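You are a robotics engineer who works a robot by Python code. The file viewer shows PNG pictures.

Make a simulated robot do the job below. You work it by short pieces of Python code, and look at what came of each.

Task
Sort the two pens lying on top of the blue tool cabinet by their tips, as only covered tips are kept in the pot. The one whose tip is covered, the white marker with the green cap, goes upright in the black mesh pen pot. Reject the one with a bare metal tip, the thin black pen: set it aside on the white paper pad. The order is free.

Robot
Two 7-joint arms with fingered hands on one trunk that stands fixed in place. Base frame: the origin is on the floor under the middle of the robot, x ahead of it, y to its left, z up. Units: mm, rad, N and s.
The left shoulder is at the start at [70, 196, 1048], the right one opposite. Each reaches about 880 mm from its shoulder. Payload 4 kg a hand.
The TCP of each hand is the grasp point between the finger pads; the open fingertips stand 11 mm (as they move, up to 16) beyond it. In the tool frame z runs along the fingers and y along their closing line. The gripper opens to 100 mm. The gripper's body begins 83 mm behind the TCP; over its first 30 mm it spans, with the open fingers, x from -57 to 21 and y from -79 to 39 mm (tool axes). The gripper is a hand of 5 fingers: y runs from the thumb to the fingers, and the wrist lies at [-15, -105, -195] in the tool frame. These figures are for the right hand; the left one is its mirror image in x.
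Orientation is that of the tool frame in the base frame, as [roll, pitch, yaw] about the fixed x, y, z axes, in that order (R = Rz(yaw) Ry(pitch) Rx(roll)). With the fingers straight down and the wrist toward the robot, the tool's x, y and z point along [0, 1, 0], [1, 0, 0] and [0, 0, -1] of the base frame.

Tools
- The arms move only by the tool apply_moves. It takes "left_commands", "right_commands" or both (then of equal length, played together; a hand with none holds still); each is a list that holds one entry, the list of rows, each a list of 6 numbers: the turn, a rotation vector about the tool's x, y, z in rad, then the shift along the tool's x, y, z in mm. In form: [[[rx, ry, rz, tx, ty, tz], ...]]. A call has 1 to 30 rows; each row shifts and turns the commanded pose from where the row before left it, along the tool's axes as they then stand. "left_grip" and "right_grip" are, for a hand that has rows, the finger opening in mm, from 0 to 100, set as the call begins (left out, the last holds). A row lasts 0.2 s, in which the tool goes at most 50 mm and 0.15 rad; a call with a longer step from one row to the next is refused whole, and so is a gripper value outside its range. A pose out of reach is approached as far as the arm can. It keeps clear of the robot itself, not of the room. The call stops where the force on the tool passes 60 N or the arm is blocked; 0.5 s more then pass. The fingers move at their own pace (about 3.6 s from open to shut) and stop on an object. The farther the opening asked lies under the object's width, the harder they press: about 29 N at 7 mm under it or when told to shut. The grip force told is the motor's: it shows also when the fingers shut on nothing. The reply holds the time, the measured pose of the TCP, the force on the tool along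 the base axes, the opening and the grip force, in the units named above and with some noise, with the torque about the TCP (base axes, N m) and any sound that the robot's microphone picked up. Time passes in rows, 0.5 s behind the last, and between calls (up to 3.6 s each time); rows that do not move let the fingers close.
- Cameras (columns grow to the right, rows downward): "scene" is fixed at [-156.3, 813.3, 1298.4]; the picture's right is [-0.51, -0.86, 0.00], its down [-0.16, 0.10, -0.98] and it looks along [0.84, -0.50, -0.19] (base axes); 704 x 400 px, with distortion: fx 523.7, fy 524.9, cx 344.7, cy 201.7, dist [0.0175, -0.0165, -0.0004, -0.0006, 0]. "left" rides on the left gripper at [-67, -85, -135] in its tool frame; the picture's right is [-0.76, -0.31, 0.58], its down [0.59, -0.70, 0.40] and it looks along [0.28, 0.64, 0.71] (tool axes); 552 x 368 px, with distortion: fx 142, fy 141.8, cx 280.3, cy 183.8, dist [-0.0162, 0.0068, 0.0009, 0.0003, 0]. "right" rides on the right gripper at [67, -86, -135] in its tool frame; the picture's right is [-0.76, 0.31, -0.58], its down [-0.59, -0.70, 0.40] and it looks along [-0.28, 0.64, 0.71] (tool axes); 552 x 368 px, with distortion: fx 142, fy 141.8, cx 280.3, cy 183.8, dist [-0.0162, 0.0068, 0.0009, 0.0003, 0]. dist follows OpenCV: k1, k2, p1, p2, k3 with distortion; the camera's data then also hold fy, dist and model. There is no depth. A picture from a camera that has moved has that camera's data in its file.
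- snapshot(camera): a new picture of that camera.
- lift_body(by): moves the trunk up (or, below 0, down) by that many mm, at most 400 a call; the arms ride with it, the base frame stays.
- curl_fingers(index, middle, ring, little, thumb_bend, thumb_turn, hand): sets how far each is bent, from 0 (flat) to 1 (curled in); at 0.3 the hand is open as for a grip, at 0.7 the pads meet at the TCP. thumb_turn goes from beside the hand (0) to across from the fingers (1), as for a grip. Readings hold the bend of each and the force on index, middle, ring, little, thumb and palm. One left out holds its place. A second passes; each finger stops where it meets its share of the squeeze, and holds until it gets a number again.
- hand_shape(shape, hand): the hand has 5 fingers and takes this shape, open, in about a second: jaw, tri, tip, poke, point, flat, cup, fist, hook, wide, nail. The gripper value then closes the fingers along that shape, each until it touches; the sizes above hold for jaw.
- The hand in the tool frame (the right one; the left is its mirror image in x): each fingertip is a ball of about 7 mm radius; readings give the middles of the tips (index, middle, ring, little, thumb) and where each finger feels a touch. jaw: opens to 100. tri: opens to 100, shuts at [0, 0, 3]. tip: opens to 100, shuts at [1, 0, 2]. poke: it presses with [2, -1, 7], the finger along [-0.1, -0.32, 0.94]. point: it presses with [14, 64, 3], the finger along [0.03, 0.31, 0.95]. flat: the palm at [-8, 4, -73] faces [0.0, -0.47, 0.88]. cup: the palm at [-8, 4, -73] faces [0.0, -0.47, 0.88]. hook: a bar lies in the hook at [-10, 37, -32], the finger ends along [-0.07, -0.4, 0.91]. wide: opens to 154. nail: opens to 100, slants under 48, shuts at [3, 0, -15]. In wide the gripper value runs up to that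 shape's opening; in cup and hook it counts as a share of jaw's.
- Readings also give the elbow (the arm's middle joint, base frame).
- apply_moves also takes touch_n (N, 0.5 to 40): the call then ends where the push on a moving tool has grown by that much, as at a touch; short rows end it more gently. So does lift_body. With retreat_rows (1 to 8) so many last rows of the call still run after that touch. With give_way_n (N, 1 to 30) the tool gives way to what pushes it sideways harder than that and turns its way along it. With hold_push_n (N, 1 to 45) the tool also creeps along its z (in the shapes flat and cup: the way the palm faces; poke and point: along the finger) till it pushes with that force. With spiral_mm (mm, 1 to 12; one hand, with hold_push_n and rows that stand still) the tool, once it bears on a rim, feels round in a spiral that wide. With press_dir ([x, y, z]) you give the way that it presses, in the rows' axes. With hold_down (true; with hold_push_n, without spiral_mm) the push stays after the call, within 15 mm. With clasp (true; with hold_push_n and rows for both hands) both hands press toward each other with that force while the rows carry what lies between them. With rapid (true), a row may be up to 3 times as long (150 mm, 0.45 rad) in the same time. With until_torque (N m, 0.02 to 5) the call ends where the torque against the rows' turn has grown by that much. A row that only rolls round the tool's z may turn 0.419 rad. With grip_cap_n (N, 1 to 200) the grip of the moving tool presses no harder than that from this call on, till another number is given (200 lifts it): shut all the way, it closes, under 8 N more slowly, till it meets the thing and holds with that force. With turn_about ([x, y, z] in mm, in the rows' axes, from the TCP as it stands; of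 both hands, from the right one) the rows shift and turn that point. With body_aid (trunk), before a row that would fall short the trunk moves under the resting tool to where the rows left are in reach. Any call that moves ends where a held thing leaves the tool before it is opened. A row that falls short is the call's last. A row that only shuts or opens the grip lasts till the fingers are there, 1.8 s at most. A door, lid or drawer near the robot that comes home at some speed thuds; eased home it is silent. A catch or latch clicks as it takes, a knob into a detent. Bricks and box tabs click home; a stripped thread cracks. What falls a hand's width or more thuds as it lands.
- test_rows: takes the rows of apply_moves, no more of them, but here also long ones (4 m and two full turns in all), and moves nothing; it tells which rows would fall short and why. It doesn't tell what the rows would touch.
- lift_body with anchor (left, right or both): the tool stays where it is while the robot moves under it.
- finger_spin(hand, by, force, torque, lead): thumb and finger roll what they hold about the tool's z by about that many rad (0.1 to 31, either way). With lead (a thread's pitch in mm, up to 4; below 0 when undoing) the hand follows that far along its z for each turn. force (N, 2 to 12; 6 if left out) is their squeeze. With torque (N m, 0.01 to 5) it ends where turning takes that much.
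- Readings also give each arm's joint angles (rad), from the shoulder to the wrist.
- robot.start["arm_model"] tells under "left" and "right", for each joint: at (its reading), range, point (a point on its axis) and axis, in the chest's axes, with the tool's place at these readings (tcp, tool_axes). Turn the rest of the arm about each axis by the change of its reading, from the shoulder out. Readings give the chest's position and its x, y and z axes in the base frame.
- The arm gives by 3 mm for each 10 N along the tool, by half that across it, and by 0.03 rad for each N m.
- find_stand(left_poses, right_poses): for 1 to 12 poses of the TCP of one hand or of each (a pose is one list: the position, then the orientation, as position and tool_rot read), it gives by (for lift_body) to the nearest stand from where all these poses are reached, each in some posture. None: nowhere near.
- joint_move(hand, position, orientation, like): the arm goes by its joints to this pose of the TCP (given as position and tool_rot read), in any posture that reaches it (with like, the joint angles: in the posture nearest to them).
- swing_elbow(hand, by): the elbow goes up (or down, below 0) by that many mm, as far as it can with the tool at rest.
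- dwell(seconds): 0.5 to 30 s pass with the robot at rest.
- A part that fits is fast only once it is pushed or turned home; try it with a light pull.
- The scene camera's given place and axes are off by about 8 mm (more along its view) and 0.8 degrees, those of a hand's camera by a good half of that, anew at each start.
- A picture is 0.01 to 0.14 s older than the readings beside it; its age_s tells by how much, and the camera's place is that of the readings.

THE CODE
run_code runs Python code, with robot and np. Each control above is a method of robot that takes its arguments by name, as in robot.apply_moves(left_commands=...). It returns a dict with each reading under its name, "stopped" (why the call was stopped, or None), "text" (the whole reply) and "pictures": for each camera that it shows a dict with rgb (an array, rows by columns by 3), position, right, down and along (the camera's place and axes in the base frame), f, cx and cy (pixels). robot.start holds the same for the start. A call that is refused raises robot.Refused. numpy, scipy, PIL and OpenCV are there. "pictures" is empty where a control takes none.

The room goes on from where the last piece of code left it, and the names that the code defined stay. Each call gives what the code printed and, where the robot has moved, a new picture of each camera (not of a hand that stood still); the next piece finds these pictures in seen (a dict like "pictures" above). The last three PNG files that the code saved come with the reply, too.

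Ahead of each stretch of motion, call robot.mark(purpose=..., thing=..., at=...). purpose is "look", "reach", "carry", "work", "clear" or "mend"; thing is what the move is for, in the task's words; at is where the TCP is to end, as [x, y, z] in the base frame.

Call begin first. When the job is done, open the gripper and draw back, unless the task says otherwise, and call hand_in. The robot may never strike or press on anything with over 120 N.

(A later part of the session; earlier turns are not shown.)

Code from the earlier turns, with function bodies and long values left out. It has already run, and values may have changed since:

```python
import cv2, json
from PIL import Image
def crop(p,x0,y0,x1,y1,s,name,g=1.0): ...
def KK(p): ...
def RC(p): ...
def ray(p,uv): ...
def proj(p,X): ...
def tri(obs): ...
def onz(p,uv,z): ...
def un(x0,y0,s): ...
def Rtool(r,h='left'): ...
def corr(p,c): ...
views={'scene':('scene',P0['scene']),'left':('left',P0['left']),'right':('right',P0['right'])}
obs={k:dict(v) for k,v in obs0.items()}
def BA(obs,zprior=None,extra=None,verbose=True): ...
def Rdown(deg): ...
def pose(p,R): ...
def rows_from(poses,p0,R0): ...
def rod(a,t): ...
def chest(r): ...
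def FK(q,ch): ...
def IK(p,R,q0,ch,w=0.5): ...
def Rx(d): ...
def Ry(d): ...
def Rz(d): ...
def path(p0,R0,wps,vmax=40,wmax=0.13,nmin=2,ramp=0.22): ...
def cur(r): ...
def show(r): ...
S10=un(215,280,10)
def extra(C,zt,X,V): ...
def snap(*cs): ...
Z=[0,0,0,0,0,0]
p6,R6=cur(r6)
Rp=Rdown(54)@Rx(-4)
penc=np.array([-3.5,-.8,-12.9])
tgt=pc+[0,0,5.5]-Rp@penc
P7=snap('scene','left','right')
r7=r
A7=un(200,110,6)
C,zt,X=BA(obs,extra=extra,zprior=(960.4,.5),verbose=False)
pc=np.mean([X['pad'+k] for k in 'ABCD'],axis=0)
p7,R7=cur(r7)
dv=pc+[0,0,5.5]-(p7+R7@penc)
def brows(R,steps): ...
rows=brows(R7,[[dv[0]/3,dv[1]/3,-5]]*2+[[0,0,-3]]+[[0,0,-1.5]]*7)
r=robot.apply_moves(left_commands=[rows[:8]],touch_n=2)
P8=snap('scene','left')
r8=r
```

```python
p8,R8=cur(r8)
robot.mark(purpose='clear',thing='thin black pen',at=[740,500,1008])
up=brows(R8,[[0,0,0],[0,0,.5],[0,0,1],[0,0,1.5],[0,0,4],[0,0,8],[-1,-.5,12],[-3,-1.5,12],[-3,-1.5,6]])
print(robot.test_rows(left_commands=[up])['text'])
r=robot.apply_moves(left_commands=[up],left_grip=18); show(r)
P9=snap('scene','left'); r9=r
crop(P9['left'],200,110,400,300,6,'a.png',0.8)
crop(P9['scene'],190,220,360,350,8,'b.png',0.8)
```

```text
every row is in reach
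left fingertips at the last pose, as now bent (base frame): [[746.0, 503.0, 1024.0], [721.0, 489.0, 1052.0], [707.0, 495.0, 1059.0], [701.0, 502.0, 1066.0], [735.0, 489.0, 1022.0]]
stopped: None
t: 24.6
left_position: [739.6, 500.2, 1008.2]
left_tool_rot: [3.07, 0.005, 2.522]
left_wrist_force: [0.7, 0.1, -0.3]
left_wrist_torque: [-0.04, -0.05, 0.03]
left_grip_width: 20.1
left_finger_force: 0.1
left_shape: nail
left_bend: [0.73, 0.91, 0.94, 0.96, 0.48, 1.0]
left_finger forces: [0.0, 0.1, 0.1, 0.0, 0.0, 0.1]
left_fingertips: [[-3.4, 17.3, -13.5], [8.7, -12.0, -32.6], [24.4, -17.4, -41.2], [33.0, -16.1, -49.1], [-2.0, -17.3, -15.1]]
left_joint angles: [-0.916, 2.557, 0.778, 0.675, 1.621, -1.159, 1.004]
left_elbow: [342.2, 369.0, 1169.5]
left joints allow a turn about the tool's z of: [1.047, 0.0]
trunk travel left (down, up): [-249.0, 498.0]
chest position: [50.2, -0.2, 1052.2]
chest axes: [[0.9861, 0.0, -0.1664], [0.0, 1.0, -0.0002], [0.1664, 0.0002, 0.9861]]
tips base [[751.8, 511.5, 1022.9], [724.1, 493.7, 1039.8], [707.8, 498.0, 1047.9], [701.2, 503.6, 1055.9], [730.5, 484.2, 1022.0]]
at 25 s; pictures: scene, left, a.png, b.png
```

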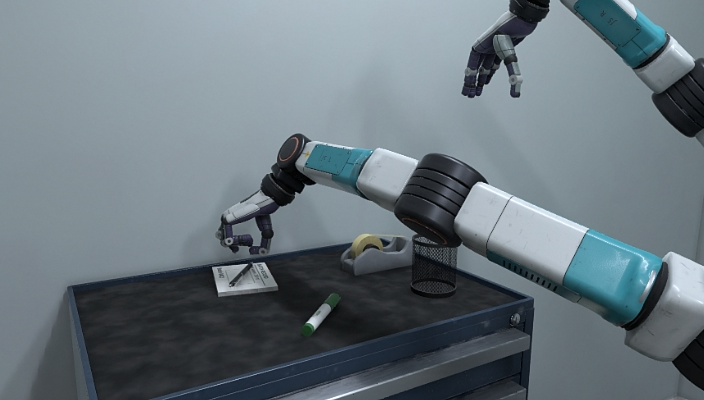

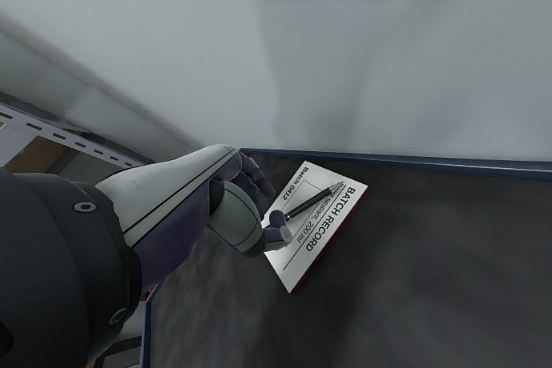

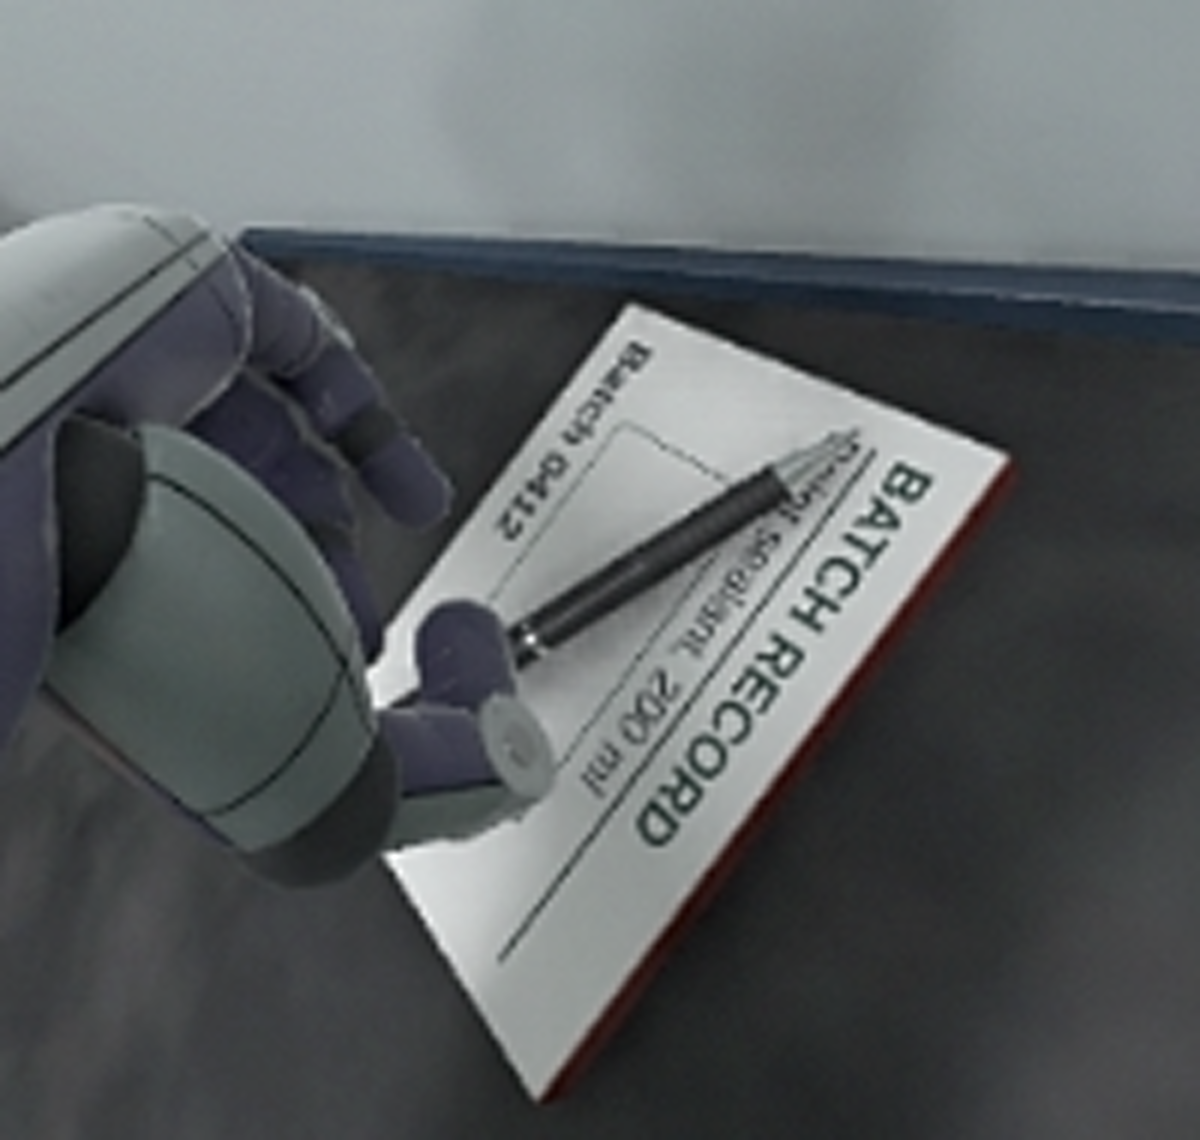

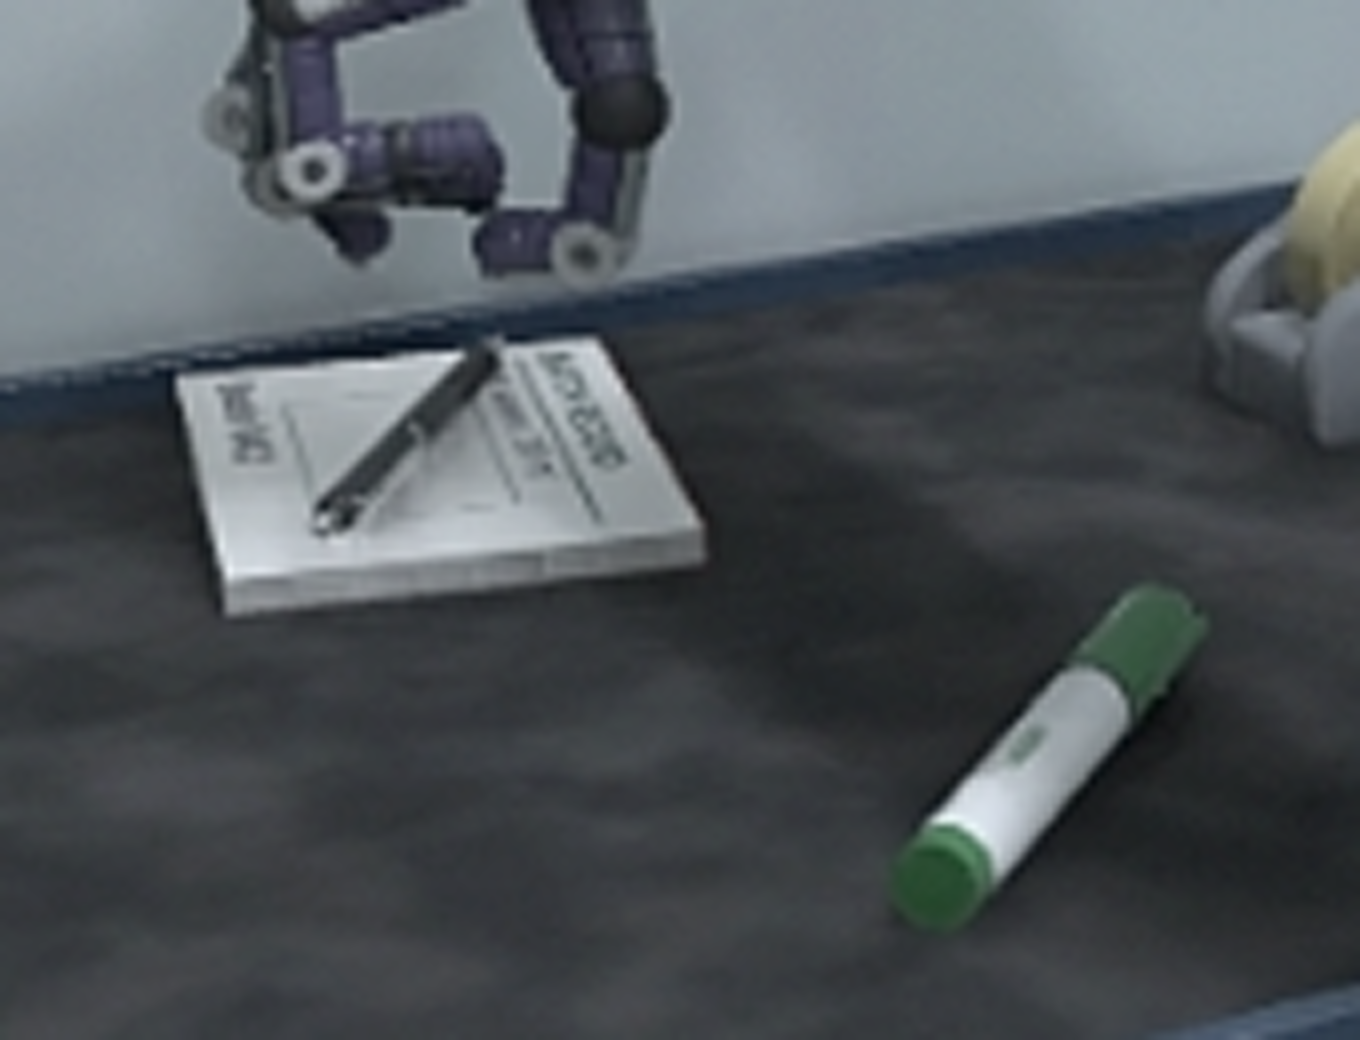

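```python
p9,R9=cur(r9); q9=np.array(r9['left_joint angles']); ch=chest(r9)
mb=X['mbutt'].copy(); md=X['mcap']-mb; md[2]=0; ML=np.linalg.norm(md); md/=ML; myaw=np.degrees(np.arctan2(md[1],md[0]))+90; print(ML,myaw)
pot=np.array([522.4,220.1,960.4])
def simq(q,poses,every=3):
    for i,(p,R) in enumerate(poses):
        q,e=IK(p,R,q,ch)
        if i%every==0 or i==len(poses)-1: J=FK(q,ch)[2]; print('  ',p.round(),q.round(2),'elb',J[3].round(),'wr',J[5].round(),round(e,1))
    return q
a=18
Rg=Rdown(myaw)@Ry(a); G=mb+md*114; G[2]=971
print(G,'cam',G+Rg@[-67,-85,-137])
qg=simq(q9,path(p9,R9,[(G+[0,0,50],Rg),(G,Rg)])[1])
for dl in (15,0,-20,-40):
    Ri=Rz(dl)@Rdown(myaw)@Ry(a-90)
    ps=[(G+[0,0,50],Rg),(G,Rg),(G+[0,0,50],Rg),(pot+[0,0,230],Ri),(pot+[0,0,118],Ri@Ry(-8))]
    print(dl,robot.test_rows(left_commands=[rows_from(ps,p9,R9)])['text'].split('\n')[0])
    simq(qg,path(G,Rg,ps[2:])[1])
```

```text
136.92376160130817 42.66944751291102
[548.017 418.791 971.   ] cam [ 557.4    283.2   1080.591]
   [ 732.  497. 1009.] [-0.88  2.53  0.76  0.75  1.6  -1.16  1.04] elb [ 335.  375. 1176.] wr [ 651.  409. 1196.] 0.0
   [ 643.  459. 1017.] [-0.58  2.35  0.66  1.35  1.46 -1.3   1.25] elb [ 260.  426. 1220.] wr [ 573.  367. 1206.] 0.0
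   [ 570.  428. 1021.] [-0.4   2.28  0.61  1.66  1.43 -1.45  1.29] elb [ 217.  446. 1235.] wr [ 513.  329. 1211.] 0.0
   [ 548.  419. 1018.] [-0.37  2.28  0.59  1.73  1.44 -1.5   1.23] elb [ 213.  444. 1240.] wr [ 502.  314. 1208.] 0.0
   [548. 419. 971.] [-0.44  2.26  0.56  1.79  1.38 -1.44  1.32] elb [ 222.  450. 1225.] wr [ 502.  314. 1161.] 0.0
15 left hand would fall short: row 5 (row 5: joint 4 at its end (1 is at the shoulder); short by 55.0 mm and 0.07 rad; the last pose is in reach with the trunk moved by -150.0 mm; with body_aid the robot looks for a place from which the rows are in reach)
   [548. 419. 976.] [-0.43  2.26  0.57  1.78  1.39 -1.45  1.31] elb [ 221.  450. 1227.] wr [ 502.  314. 1166.] 0.0
   [ 548.  418. 1032.] [-0.34  2.26  0.61  1.73  1.45 -1.5   1.24] elb [ 203.  450. 1239.] wr [ 494.  320. 1224.] 0.0
   [ 543.  381. 1095.] [-0.19  2.14  0.7   1.82  1.5  -1.45  1.43] elb [ 161.  475. 1229.] wr [ 437.  325. 1282.] 0.0
   [ 534.  312. 1146.] [-0.1   2.08  0.8   1.99  1.48 -1.36  1.8 ] elb [ 139.  486. 1222.] wr [ 379.  293. 1303.] 0.0
   [ 526.  247. 1179.] [-0.08  2.05  0.88  2.19  1.32 -1.26  2.29] elb [ 132.  490. 1217.] wr [ 331.  252. 1286.] 0.0
   [ 522.  220. 1190.] [-0.15  1.99  0.91  2.38  0.96 -1.22  2.79] elb [ 137.  500. 1196.] wr [ 305.  233. 1235.] 0.0
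   [ 522.  220. 1101.] [-0.53  1.86  0.97  2.5   0.51 -1.23  2.99] elb [ 162.  517. 1133.] wr [ 318.  240. 1133.] 17.5
   [ 522.  220. 1078.] [-0.8   1.83  1.16  2.5   0.39 -1.23  2.99] elb [ 170.  521. 1104.] wr [ 325.  243. 1107.] 24.6
0 every row is in reach
   [548. 419. 976.] [-0.43  2.26  0.57  1.78  1.39 -1.45  1.31] elb [ 221.  450. 1227.] wr [ 502.  314. 1166.] 0.0
   [ 548.  418. 1032.] [-0.34  2.26  0.61  1.72  1.46 -1.49  1.22] elb [ 203.  451. 1238.] wr [ 494.  321. 1225.] 0.0
   [ 543.  381. 1095.] [-0.2   2.12  0.72  1.78  1.55 -1.43  1.33] elb [ 160.  478. 1224.] wr [ 439.  338. 1287.] 0.0
   [ 534.  312. 1146.] [-0.11  2.03  0.82  1.93  1.58 -1.3   1.61] elb [ 137.  494. 1208.] wr [ 384.  320. 1309.] 0.0
   [ 526.  247. 1179.] [-0.09  1.95  0.88  2.13  1.45 -1.11  2.01] elb [ 125.  507. 1187.] wr [ 339.  294. 1290.] 0.0
   [ 522.  220. 1190.] [-0.15  1.81  0.9   2.31  1.09 -0.93  2.44] elb [ 121.  523. 1144.] wr [ 316.  289. 1234.] 0.0
   [ 522.  220. 1101.] [-0.35  1.66  0.79  2.48  0.57 -0.85  2.74] elb [ 114.  536. 1083.] wr [ 313.  291. 1124.] 0.0
   [ 522.  220. 1078.] [-0.41  1.64  0.75  2.5   0.42 -0.83  2.82] elb [ 112.  537. 1073.] wr [ 313.  292. 1098.] 0.0
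-20 every row is in reach
   [548. 419. 976.] [-0.43  2.26  0.57  1.78  1.39 -1.45  1.31] elb [ 221.  450. 1227.] wr [ 502.  314. 1166.] 0.0
   [ 548.  418. 1033.] [-0.34  2.25  0.61  1.72  1.47 -1.49  1.2 ] elb [ 203.  451. 1238.] wr [ 494.  323. 1226.] 0.0
   [ 543.  381. 1096.] [-0.22  2.11  0.74  1.73  1.62 -1.41  1.2 ] elb [ 162.  481. 1219.] wr [ 445.  355. 1293.] 0.0
   [ 534.  313. 1146.] [-0.15  2.    0.85  1.83  1.74 -1.26  1.34] elb [ 140.  498. 1198.] wr [ 398.  354. 1316.] 0.0
   [ 526.  248. 1179.] [-0.15  1.88  0.91  1.98  1.75 -0.99  1.56] elb [ 127.  515. 1166.] wr [ 364.  346. 1295.] 0.0
   [ 522.  220. 1190.] [-0.21  1.73  0.9   2.13  1.62 -0.63  1.75] elb [ 115.  531. 1115.] wr [ 352.  355. 1235.] 0.0
   [ 522.  220. 1101.] [-0.34  1.56  0.77  2.27  1.24 -0.41  1.95] elb [  98.  539. 1055.] wr [ 351.  359. 1124.] 0.0
   [ 522.  220. 1078.] [-0.38  1.54  0.73  2.29  1.11 -0.35  2.03] elb [  93.  539. 1045.] wr [ 350.  359. 1098.] 0.0
-40 every row is in reach
   [548. 419. 976.] [-0.43  2.26  0.57  1.78  1.39 -1.45  1.31] elb [ 221.  450. 1227.] wr [ 502.  314. 1166.] 0.0
   [ 548.  418. 1030.] [-0.35  2.26  0.61  1.71  1.47 -1.49  1.19] elb [ 205.  450. 1238.] wr [ 496.  323. 1224.] 0.0
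   [ 544.  387. 1090.] [-0.25  2.12  0.75  1.67  1.67 -1.42  1.06] elb [ 169.  478. 1220.] wr [ 458.  366. 1294.] 0.0
   [ 536.  324. 1140.] [-0.22  2.02  0.87  1.68  1.89 -1.3   1.06] elb [ 153.  494. 1200.] wr [ 424.  382. 1323.] 0.0
   [ 528.  260. 1174.] [-0.26  1.93  0.97  1.77  2.08 -1.07  1.09] elb [ 145.  509. 1172.] wr [ 405.  387. 1309.] 0.0
   [ 523.  222. 1190.] [-0.39  1.81  1.03  1.86  2.31 -0.75  0.96] elb [ 139.  523. 1132.] wr [ 405.  399. 1255.] 0.0
   [ 522.  220. 1127.] [-0.57  1.68  1.01  1.98  2.51 -0.52  0.68] elb [ 124.  534. 1085.] wr [ 408.  409. 1155.] 0.0
   [ 522.  220. 1078.] [-0.7   1.64  0.98  2.02  2.68 -0.43  0.43] elb [ 118.  536. 1068.] wr [ 408.  410. 1098.] 0.0
at 25 s; pictures: scene
```

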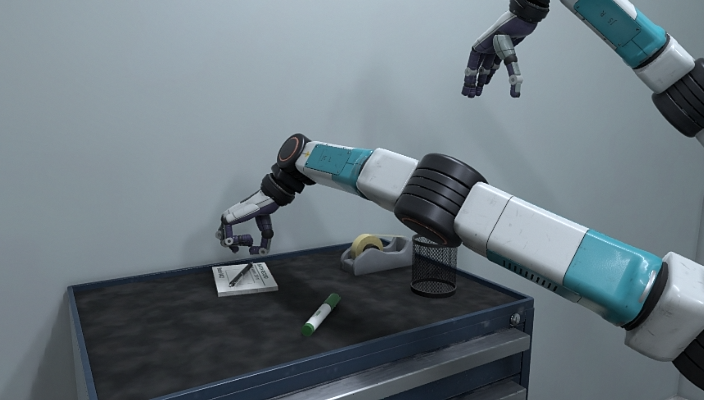

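```python
robot.mark(purpose='reach',thing='white marker with the green cap',at=[float(v) for v in G])
r=robot.hand_shape(shape='tip',hand='left'); print(r['left_grip_width'],r['left_fingertips'])
rows,poses=path(*cur(r),[([610,445,1025],Rdown(myaw+3)@Ry(13)),(G+[0,0,36],Rg)],vmax=27)
print(len(rows))
r=robot.apply_moves(left_commands=[rows],left_grip=36,grip_cap_n=12); show(r)
P10=snap('scene','left'); r10=r
crop(P10['left'],215,150,375,300,7,'a.png',0.7)
crop(P10['scene'],280,170,480,350,6,'b.png',0.7)
```

```text
98.1 [[-0.1, 54.9, 0.0], [8.7, -12.0, -32.6], [24.4, -17.4, -41.2], [33.0, -16.1, -49.1], [-0.5, -55.8, 2.9]]
11
stopped: None
t: 28.2
left_position: [546.9, 421.2, 1007.1]
left_tool_rot: [-3.141, -0.321, 2.306]
left_wrist_force: [0.1, 1.0, 0.1]
left_wrist_torque: [-0.04, 0.04, -0.04]
left_grip_width: 30.6
left_finger_force: 0.1
left_shape: tip
left_bend: [0.54, 0.91, 0.94, 0.96, 0.56, 1.0]
left_finger forces: [0.0, 0.1, 0.1, 0.0, 0.0, 0.1]
left_fingertips: [[0.3, 23.7, 4.9], [9.2, -11.6, -32.0], [24.4, -17.4, -41.2], [33.0, -16.1, -49.1], [0.2, -26.4, 3.0]]
left_joint angles: [-0.391, 2.262, 0.606, 1.749, 1.417, -1.506, 1.236]
left_elbow: [210.6, 448.5, 1229.0]
left joints allow a turn about the tool's z of: [2.443, -1.047]
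trunk travel left (down, up): [-249.0, 498.0]
chest position: [50.3, 0.2, 1051.1]
chest axes: [[0.9859, 0.0, -0.1671], [0.0, 1.0, -0.0001], [0.1671, 0.0001, 0.9859]]
tips base [[563.2, 438.5, 1002.5], [539.2, 412.4, 1040.4], [527.2, 417.1, 1053.9], [524.4, 422.2, 1064.1], [526.6, 404.3, 1004.3]]
at 28 s; pictures: scene, left, a.png, b.png
```

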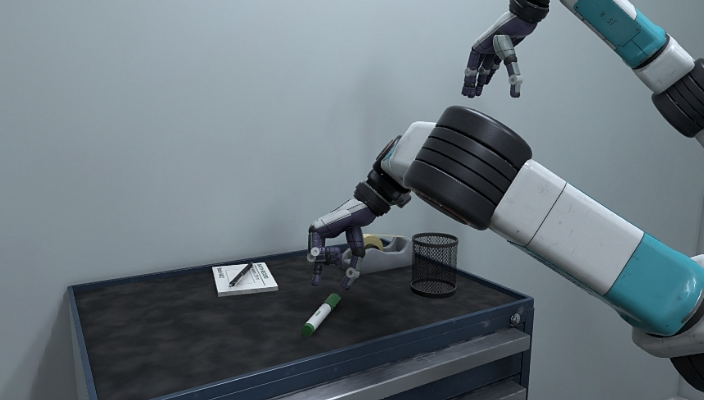

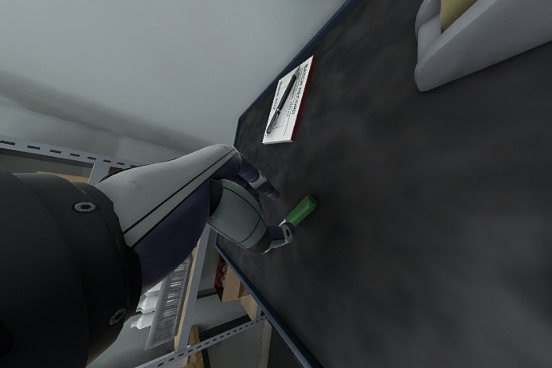

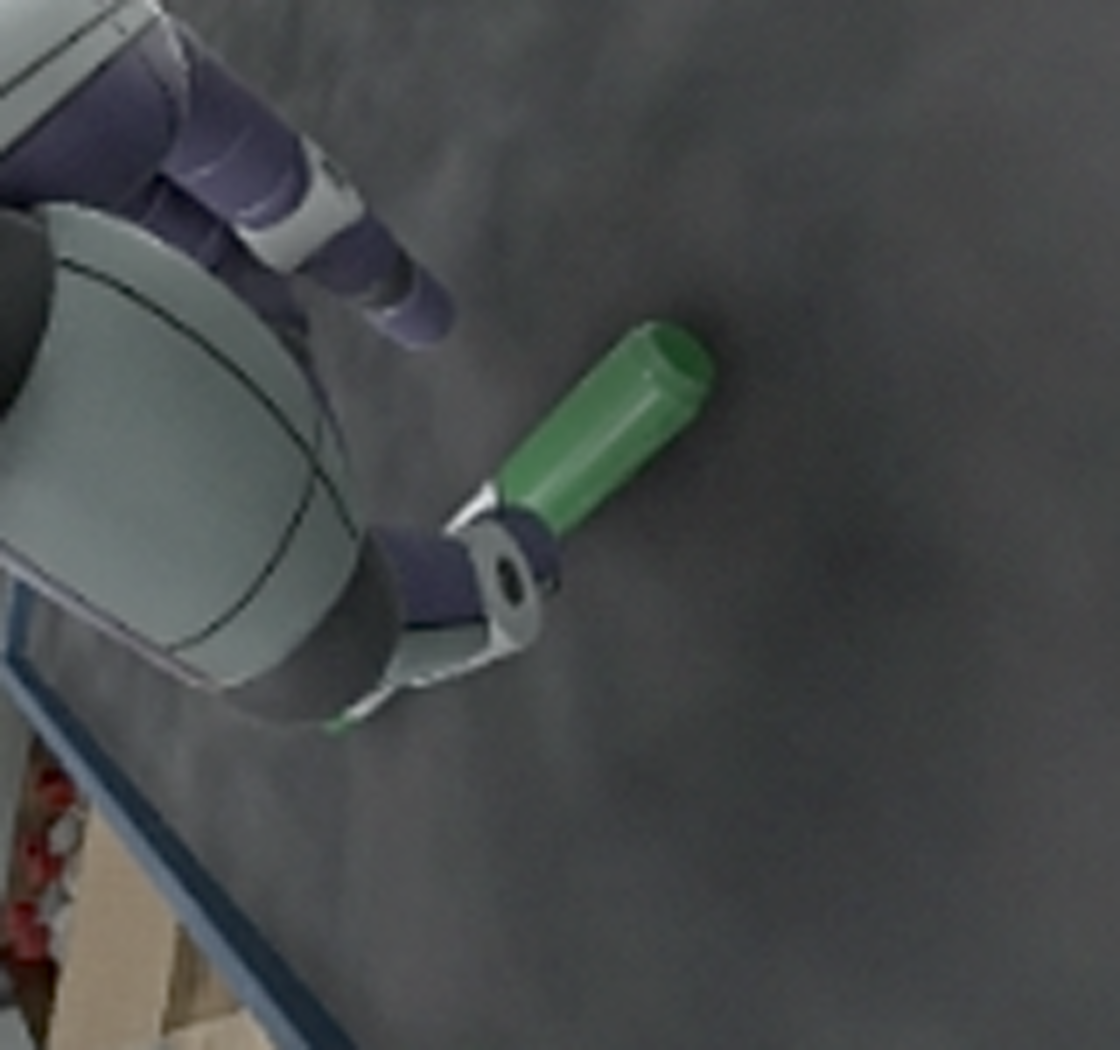

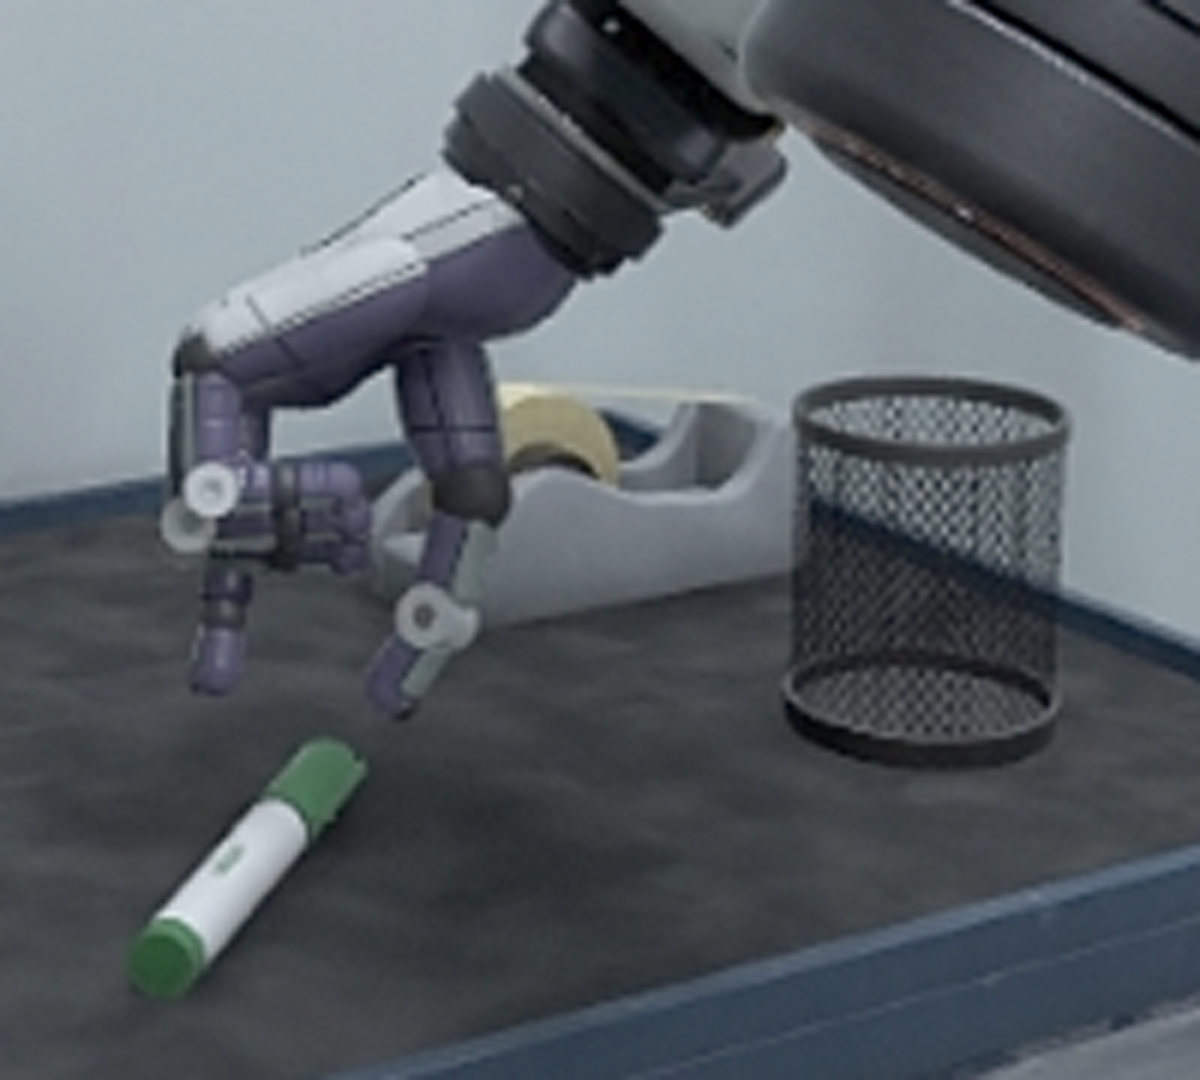

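```python
A10=un(215,150,7); views['left10']=('left',P10['left'])
obs['mcap']['left10']=A10(680,352); obs['mcap']['scene']=S10(1197,172)
C,zt,X=BA(obs,extra=extra,zprior=(960.4,.5),verbose=False)
V={v:corr(p,C[c]) for v,(c,p) in views.items()}
for k in ['mcap','mbutt','potrim']: print(k,X[k].round(1),{v:(proj(V[v],X[k])[0]-uv).round(1) for v,uv in obs[k].items()})
def avg(c,n=6):
    ps=[robot.snapshot(camera=c)['pictures'][c] for _ in range(n)]; q=dict(ps[-1]); q['rgb']=np.mean([p['rgb'] for p in ps],axis=0); return q
def overlay(p,cam,box,s,curves,name,g=.7):
    x0,y0,x1,y1=box; im=(255*(p['rgb'][y0:y1,x0:x1]/255.)**g).astype(np.uint8); im=np.ascontiguousarray(cv2.resize(im,None,fx=s,fy=s,interpolation=cv2.INTER_CUBIC))
    v=corr(p,C[cam])
    for cv_,col in curves:
        uv=((proj(v,cv_)-[x0,y0]+.5)*s-.5).round().astype(np.int32)
        if len(uv)==1: cv2.circle(im,tuple(int(t) for t in uv[0]),4,col,-1)
        else: cv2.polylines(im,[uv],False,col,1,cv2.LINE_AA)
    Image.fromarray(im).save(name)
def circ(c,n,r_):
    n=np.array(n,float)/np.linalg.norm(n); a_=np.cross(n,[.3,.5,.81]);a_/=np.linalg.norm(a_);b_=np.cross(n,a_);t=np.linspace(0,2*np.pi,50)[:,None]; return c+r_*(np.cos(t)*a_+np.sin(t)*b_)
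mb=X['mbutt'];mc=X['mcap'];ML=np.linalg.norm(mc-mb);md=(mc-mb)/ML; side=np.cross(md,[0,0,1]);print(ML,md,side)
cur_=[(circ(mb+md*t,md,rr),(255,0,0)) for t,rr in((1,8.5),(7,9),(ML-47,10),(ML-3,9.5))]
for el,col in((0,(255,255,0)),(30,(0,255,255))):
    o=13*(side*np.cos(np.radians(el))+np.array([0,0,np.sin(np.radians(el))])); cur_.append((np.array([mc-md*5+o,mc-md*42+o]),col))
Ls=avg('left');Ss=avg('scene')
overlay(Ls,'left',(265,180,330,240),16,cur_,'a.png'); overlay(Ss,'scene',(295,270,360,340),15,cur_,'b.png'); overlay(Ls,'left',(265,180,330,240),16,[],'c.png')
```

```text
mcap [563.5 402.5 969.7] {'scene': array([0.6, 0.1]), 'right': array([-0.1, -0.1]), 'left': array([ 0., -0.]), 'left10': array([-0.3, -0.2])}
mbutt [470.3 502.6 969.3] {'scene': array([-0.4, -0. ]), 'left': array([-0.2,  0.7]), 'left1': array([-0.3, -0.4]), 'left2': array([0.2, 0.7])}
potrim [ 522.1  220.2 1055.7] {'scene': array([1.6, 0. ]), 'right': array([ 0.1, -1.6]), 'left': array([-0.5,  1. ])}
136.7730453407265 [ 0.681 -0.732  0.003] [-0.732 -0.681  0.   ]
at 28 s; pictures: a.png, b.png, c.png
```

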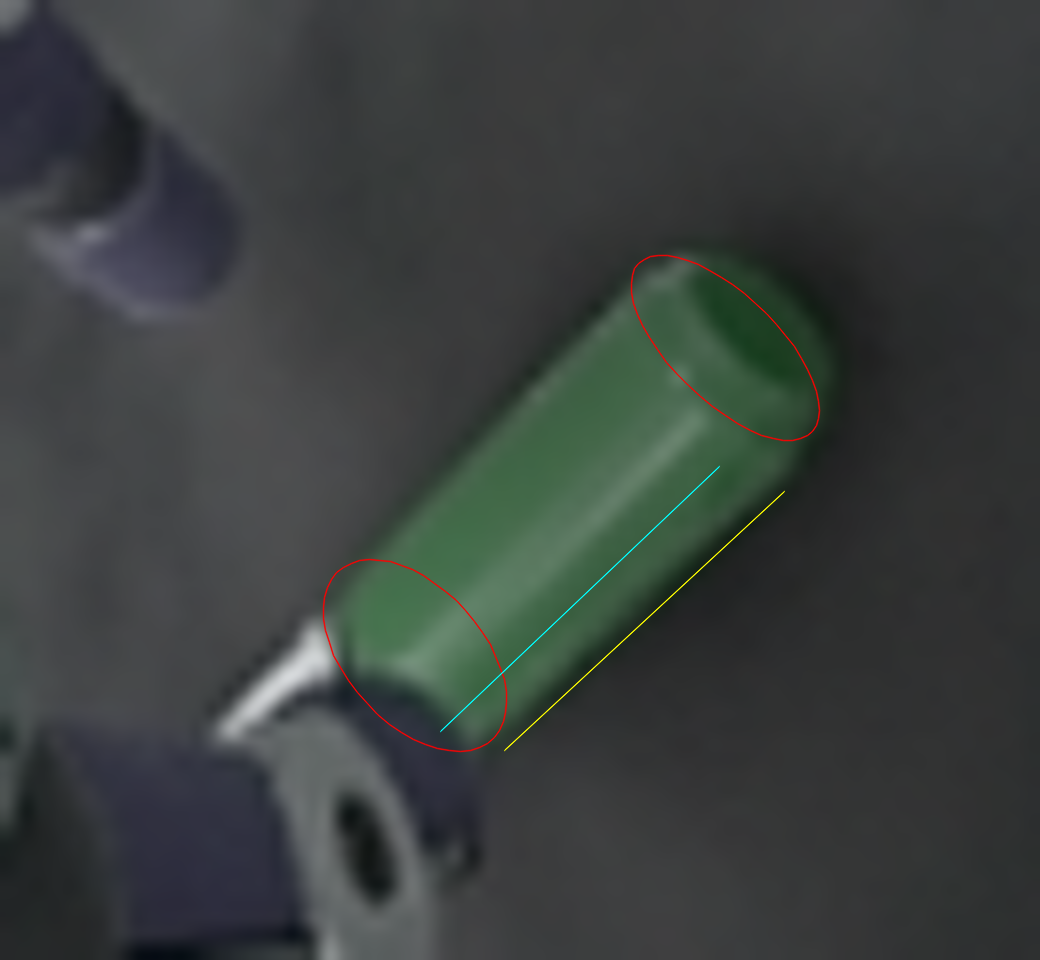

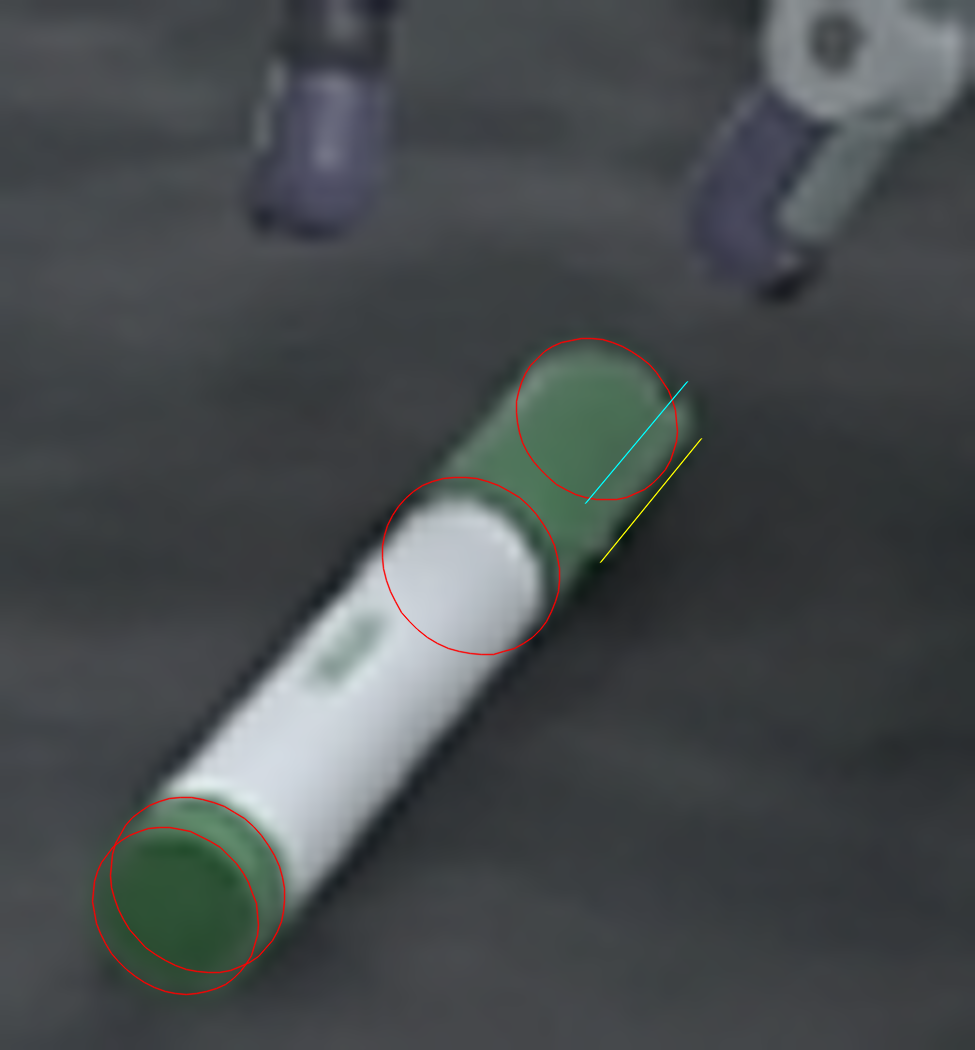

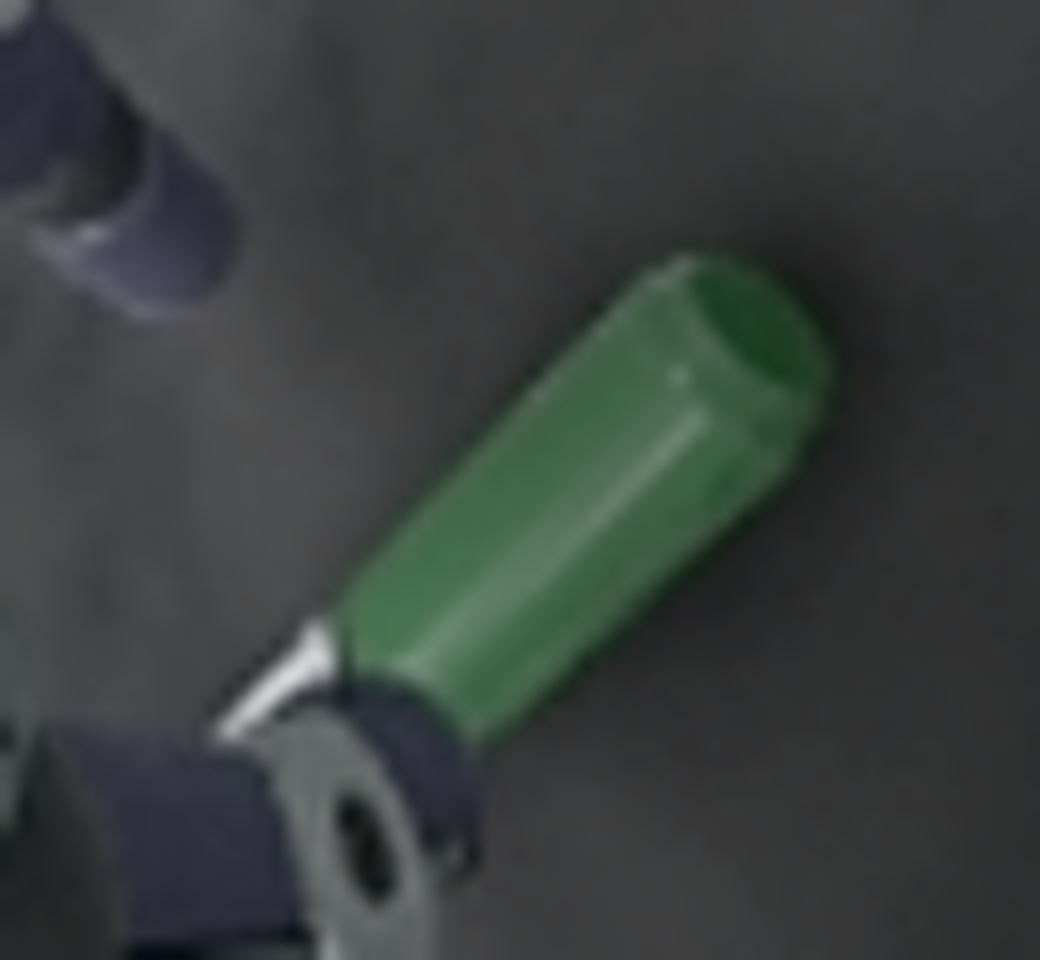

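```python
p10,R10=cur(r10)
G=mb+md*116.5; G[2]=972.6; dv=G-p10; print(G,dv)
robot.mark(purpose='reach',thing='white marker with the green cap',at=[float(v) for v in G])
rows=brows(R10,[[dv[0]*.25,dv[1]*.25,-9]]*3+[[0,0,-4],[0,0,-2],[0,0,dv[2]+33]])
r=robot.apply_moves(left_commands=[rows],touch_n=2.5); show(r)
P11=snap('scene','left'); r11=r
crop(P11['left'],215,150,375,300,7,'a.png',0.7)
crop(P11['scene'],280,170,480,350,6,'b.png',0.7)
```

```text
[549.701 417.291 972.6  ] [  2.801  -3.909 -34.5  ]
stopped: None
t: 30.3
left_position: [548.8, 417.5, 972.9]
left_tool_rot: [-3.139, -0.319, 2.306]
left_wrist_force: [-1.5, -0.1, 0.1]
left_wrist_torque: [0.0, 0.04, -0.01]
left_grip_width: 30.6
left_finger_force: 0.0
left_shape: tip
left_bend: [0.54, 0.91, 0.94, 0.96, 0.56, 1.0]
left_finger forces: [0.1, 0.0, 0.0, 0.1, 0.8, 0.0]
left_fingertips: [[0.3, 23.7, 4.9], [9.2, -11.6, -32.0], [24.4, -17.4, -41.2], [33.0, -16.1, -49.1], [0.2, -26.4, 3.0]]
left_touch: [-, -, -, -, [-4.0, -28.6, 12.5]]
left_joint angles: [-0.443, 2.26, 0.585, 1.782, 1.381, -1.461, 1.304]
left_elbow: [222.2, 448.9, 1222.2]
left joints allow a turn about the tool's z of: [2.618, -1.222]
trunk travel left (down, up): [-249.0, 498.0]
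chest position: [50.1, 0.2, 1051.1]
chest axes: [[0.986, 0.0, -0.1669], [0.0, 1.0, -0.0001], [0.1669, 0.0001, 0.986]]
tips base [[565.1, 434.8, 968.3], [541.1, 408.8, 1006.2], [529.1, 413.5, 1019.7], [526.3, 418.6, 1029.9], [528.5, 400.6, 970.2]]
at 30 s; pictures: scene, left, a.png, b.png
```

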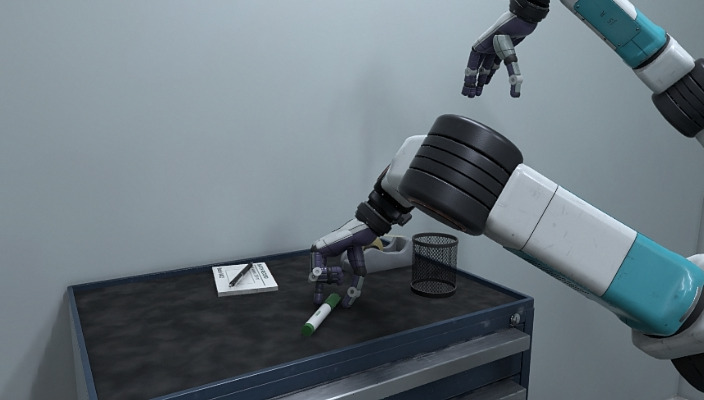

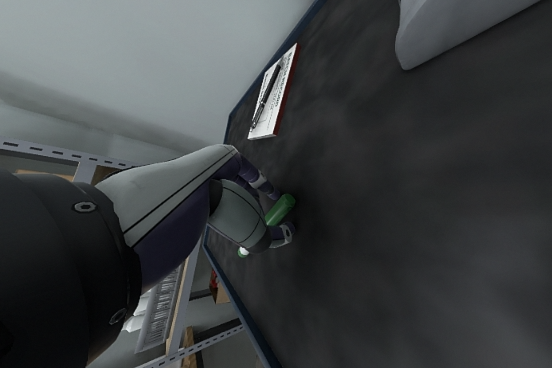

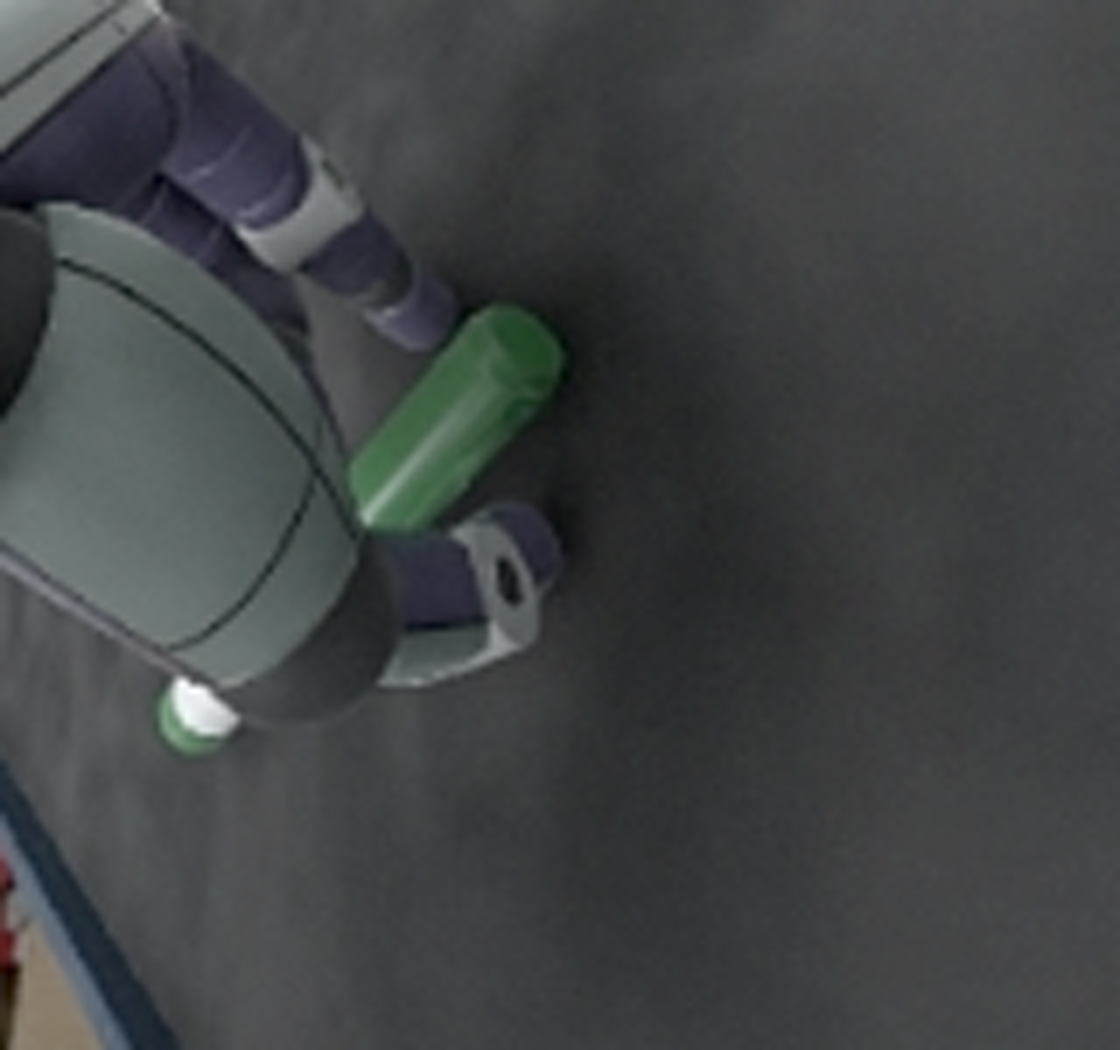

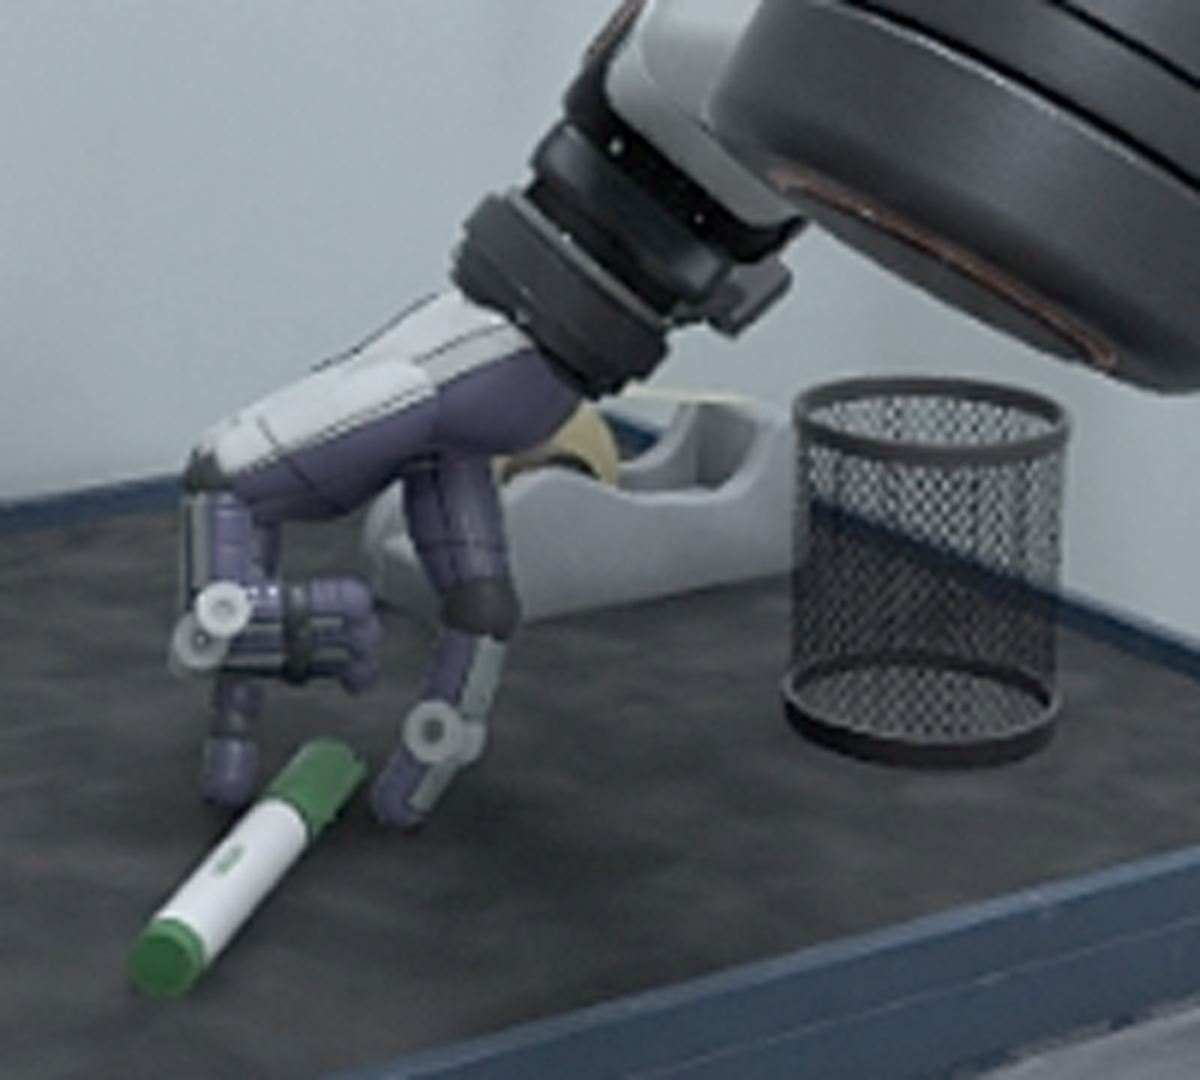

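```python
r=robot.apply_moves(left_commands=[[Z]*3],left_grip=0,grip_cap_n=10); show(r)
P12=snap('scene','left'); r12=r
crop(P12['left'],215,150,375,300,7,'a.png',0.7)
crop(P12['scene'],285,240,385,345,10,'b.png',0.7)
```

```text
stopped: None
t: 32.3
left_position: [549.1, 417.6, 972.9]
left_tool_rot: [-3.139, -0.319, 2.306]
left_wrist_force: [-0.1, -0.1, 0.3]
left_mean force: [-0.12, -0.07, 0.92]
left_wrist_torque: [-0.02, 0.0, -0.02]
left_grip_width: 14.5
left_finger_force: 3.8
left_shape: tip
left_bend: [0.66, 0.98, 0.99, 1.0, 0.62, 1.0]
left_finger forces: [4.3, 0.0, 0.0, 0.0, 4.6, 0.0]
left_fingertips: [[-1.1, 11.4, 3.3], [8.7, -15.8, -43.9], [23.3, -19.2, -50.6], [31.9, -17.0, -58.4], [0.1, -18.9, 3.2]]
left_touch: [[-1.7, 7.3, 3.1], -, -, -, [-0.3, -13.3, 3.4]]
left_joint angles: [-0.443, 2.26, 0.585, 1.782, 1.381, -1.461, 1.304]
left_elbow: [222.2, 448.9, 1222.2]
left joints allow a turn about the tool's z of: [2.618, -1.222]
trunk travel left (down, up): [-249.0, 498.0]
chest position: [50.2, 0.3, 1051.1]
chest axes: [[0.986, 0.0, -0.167], [0.0, 1.0, -0.0001], [0.167, 0.0001, 0.986]]
tips base [[557.5, 425.2, 969.4], [541.2, 403.0, 1017.4], [530.8, 409.4, 1028.3], [528.6, 415.2, 1038.4], [534.3, 405.7, 969.9]]
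at 32 s; pictures: scene, left, a.png, b.png
```

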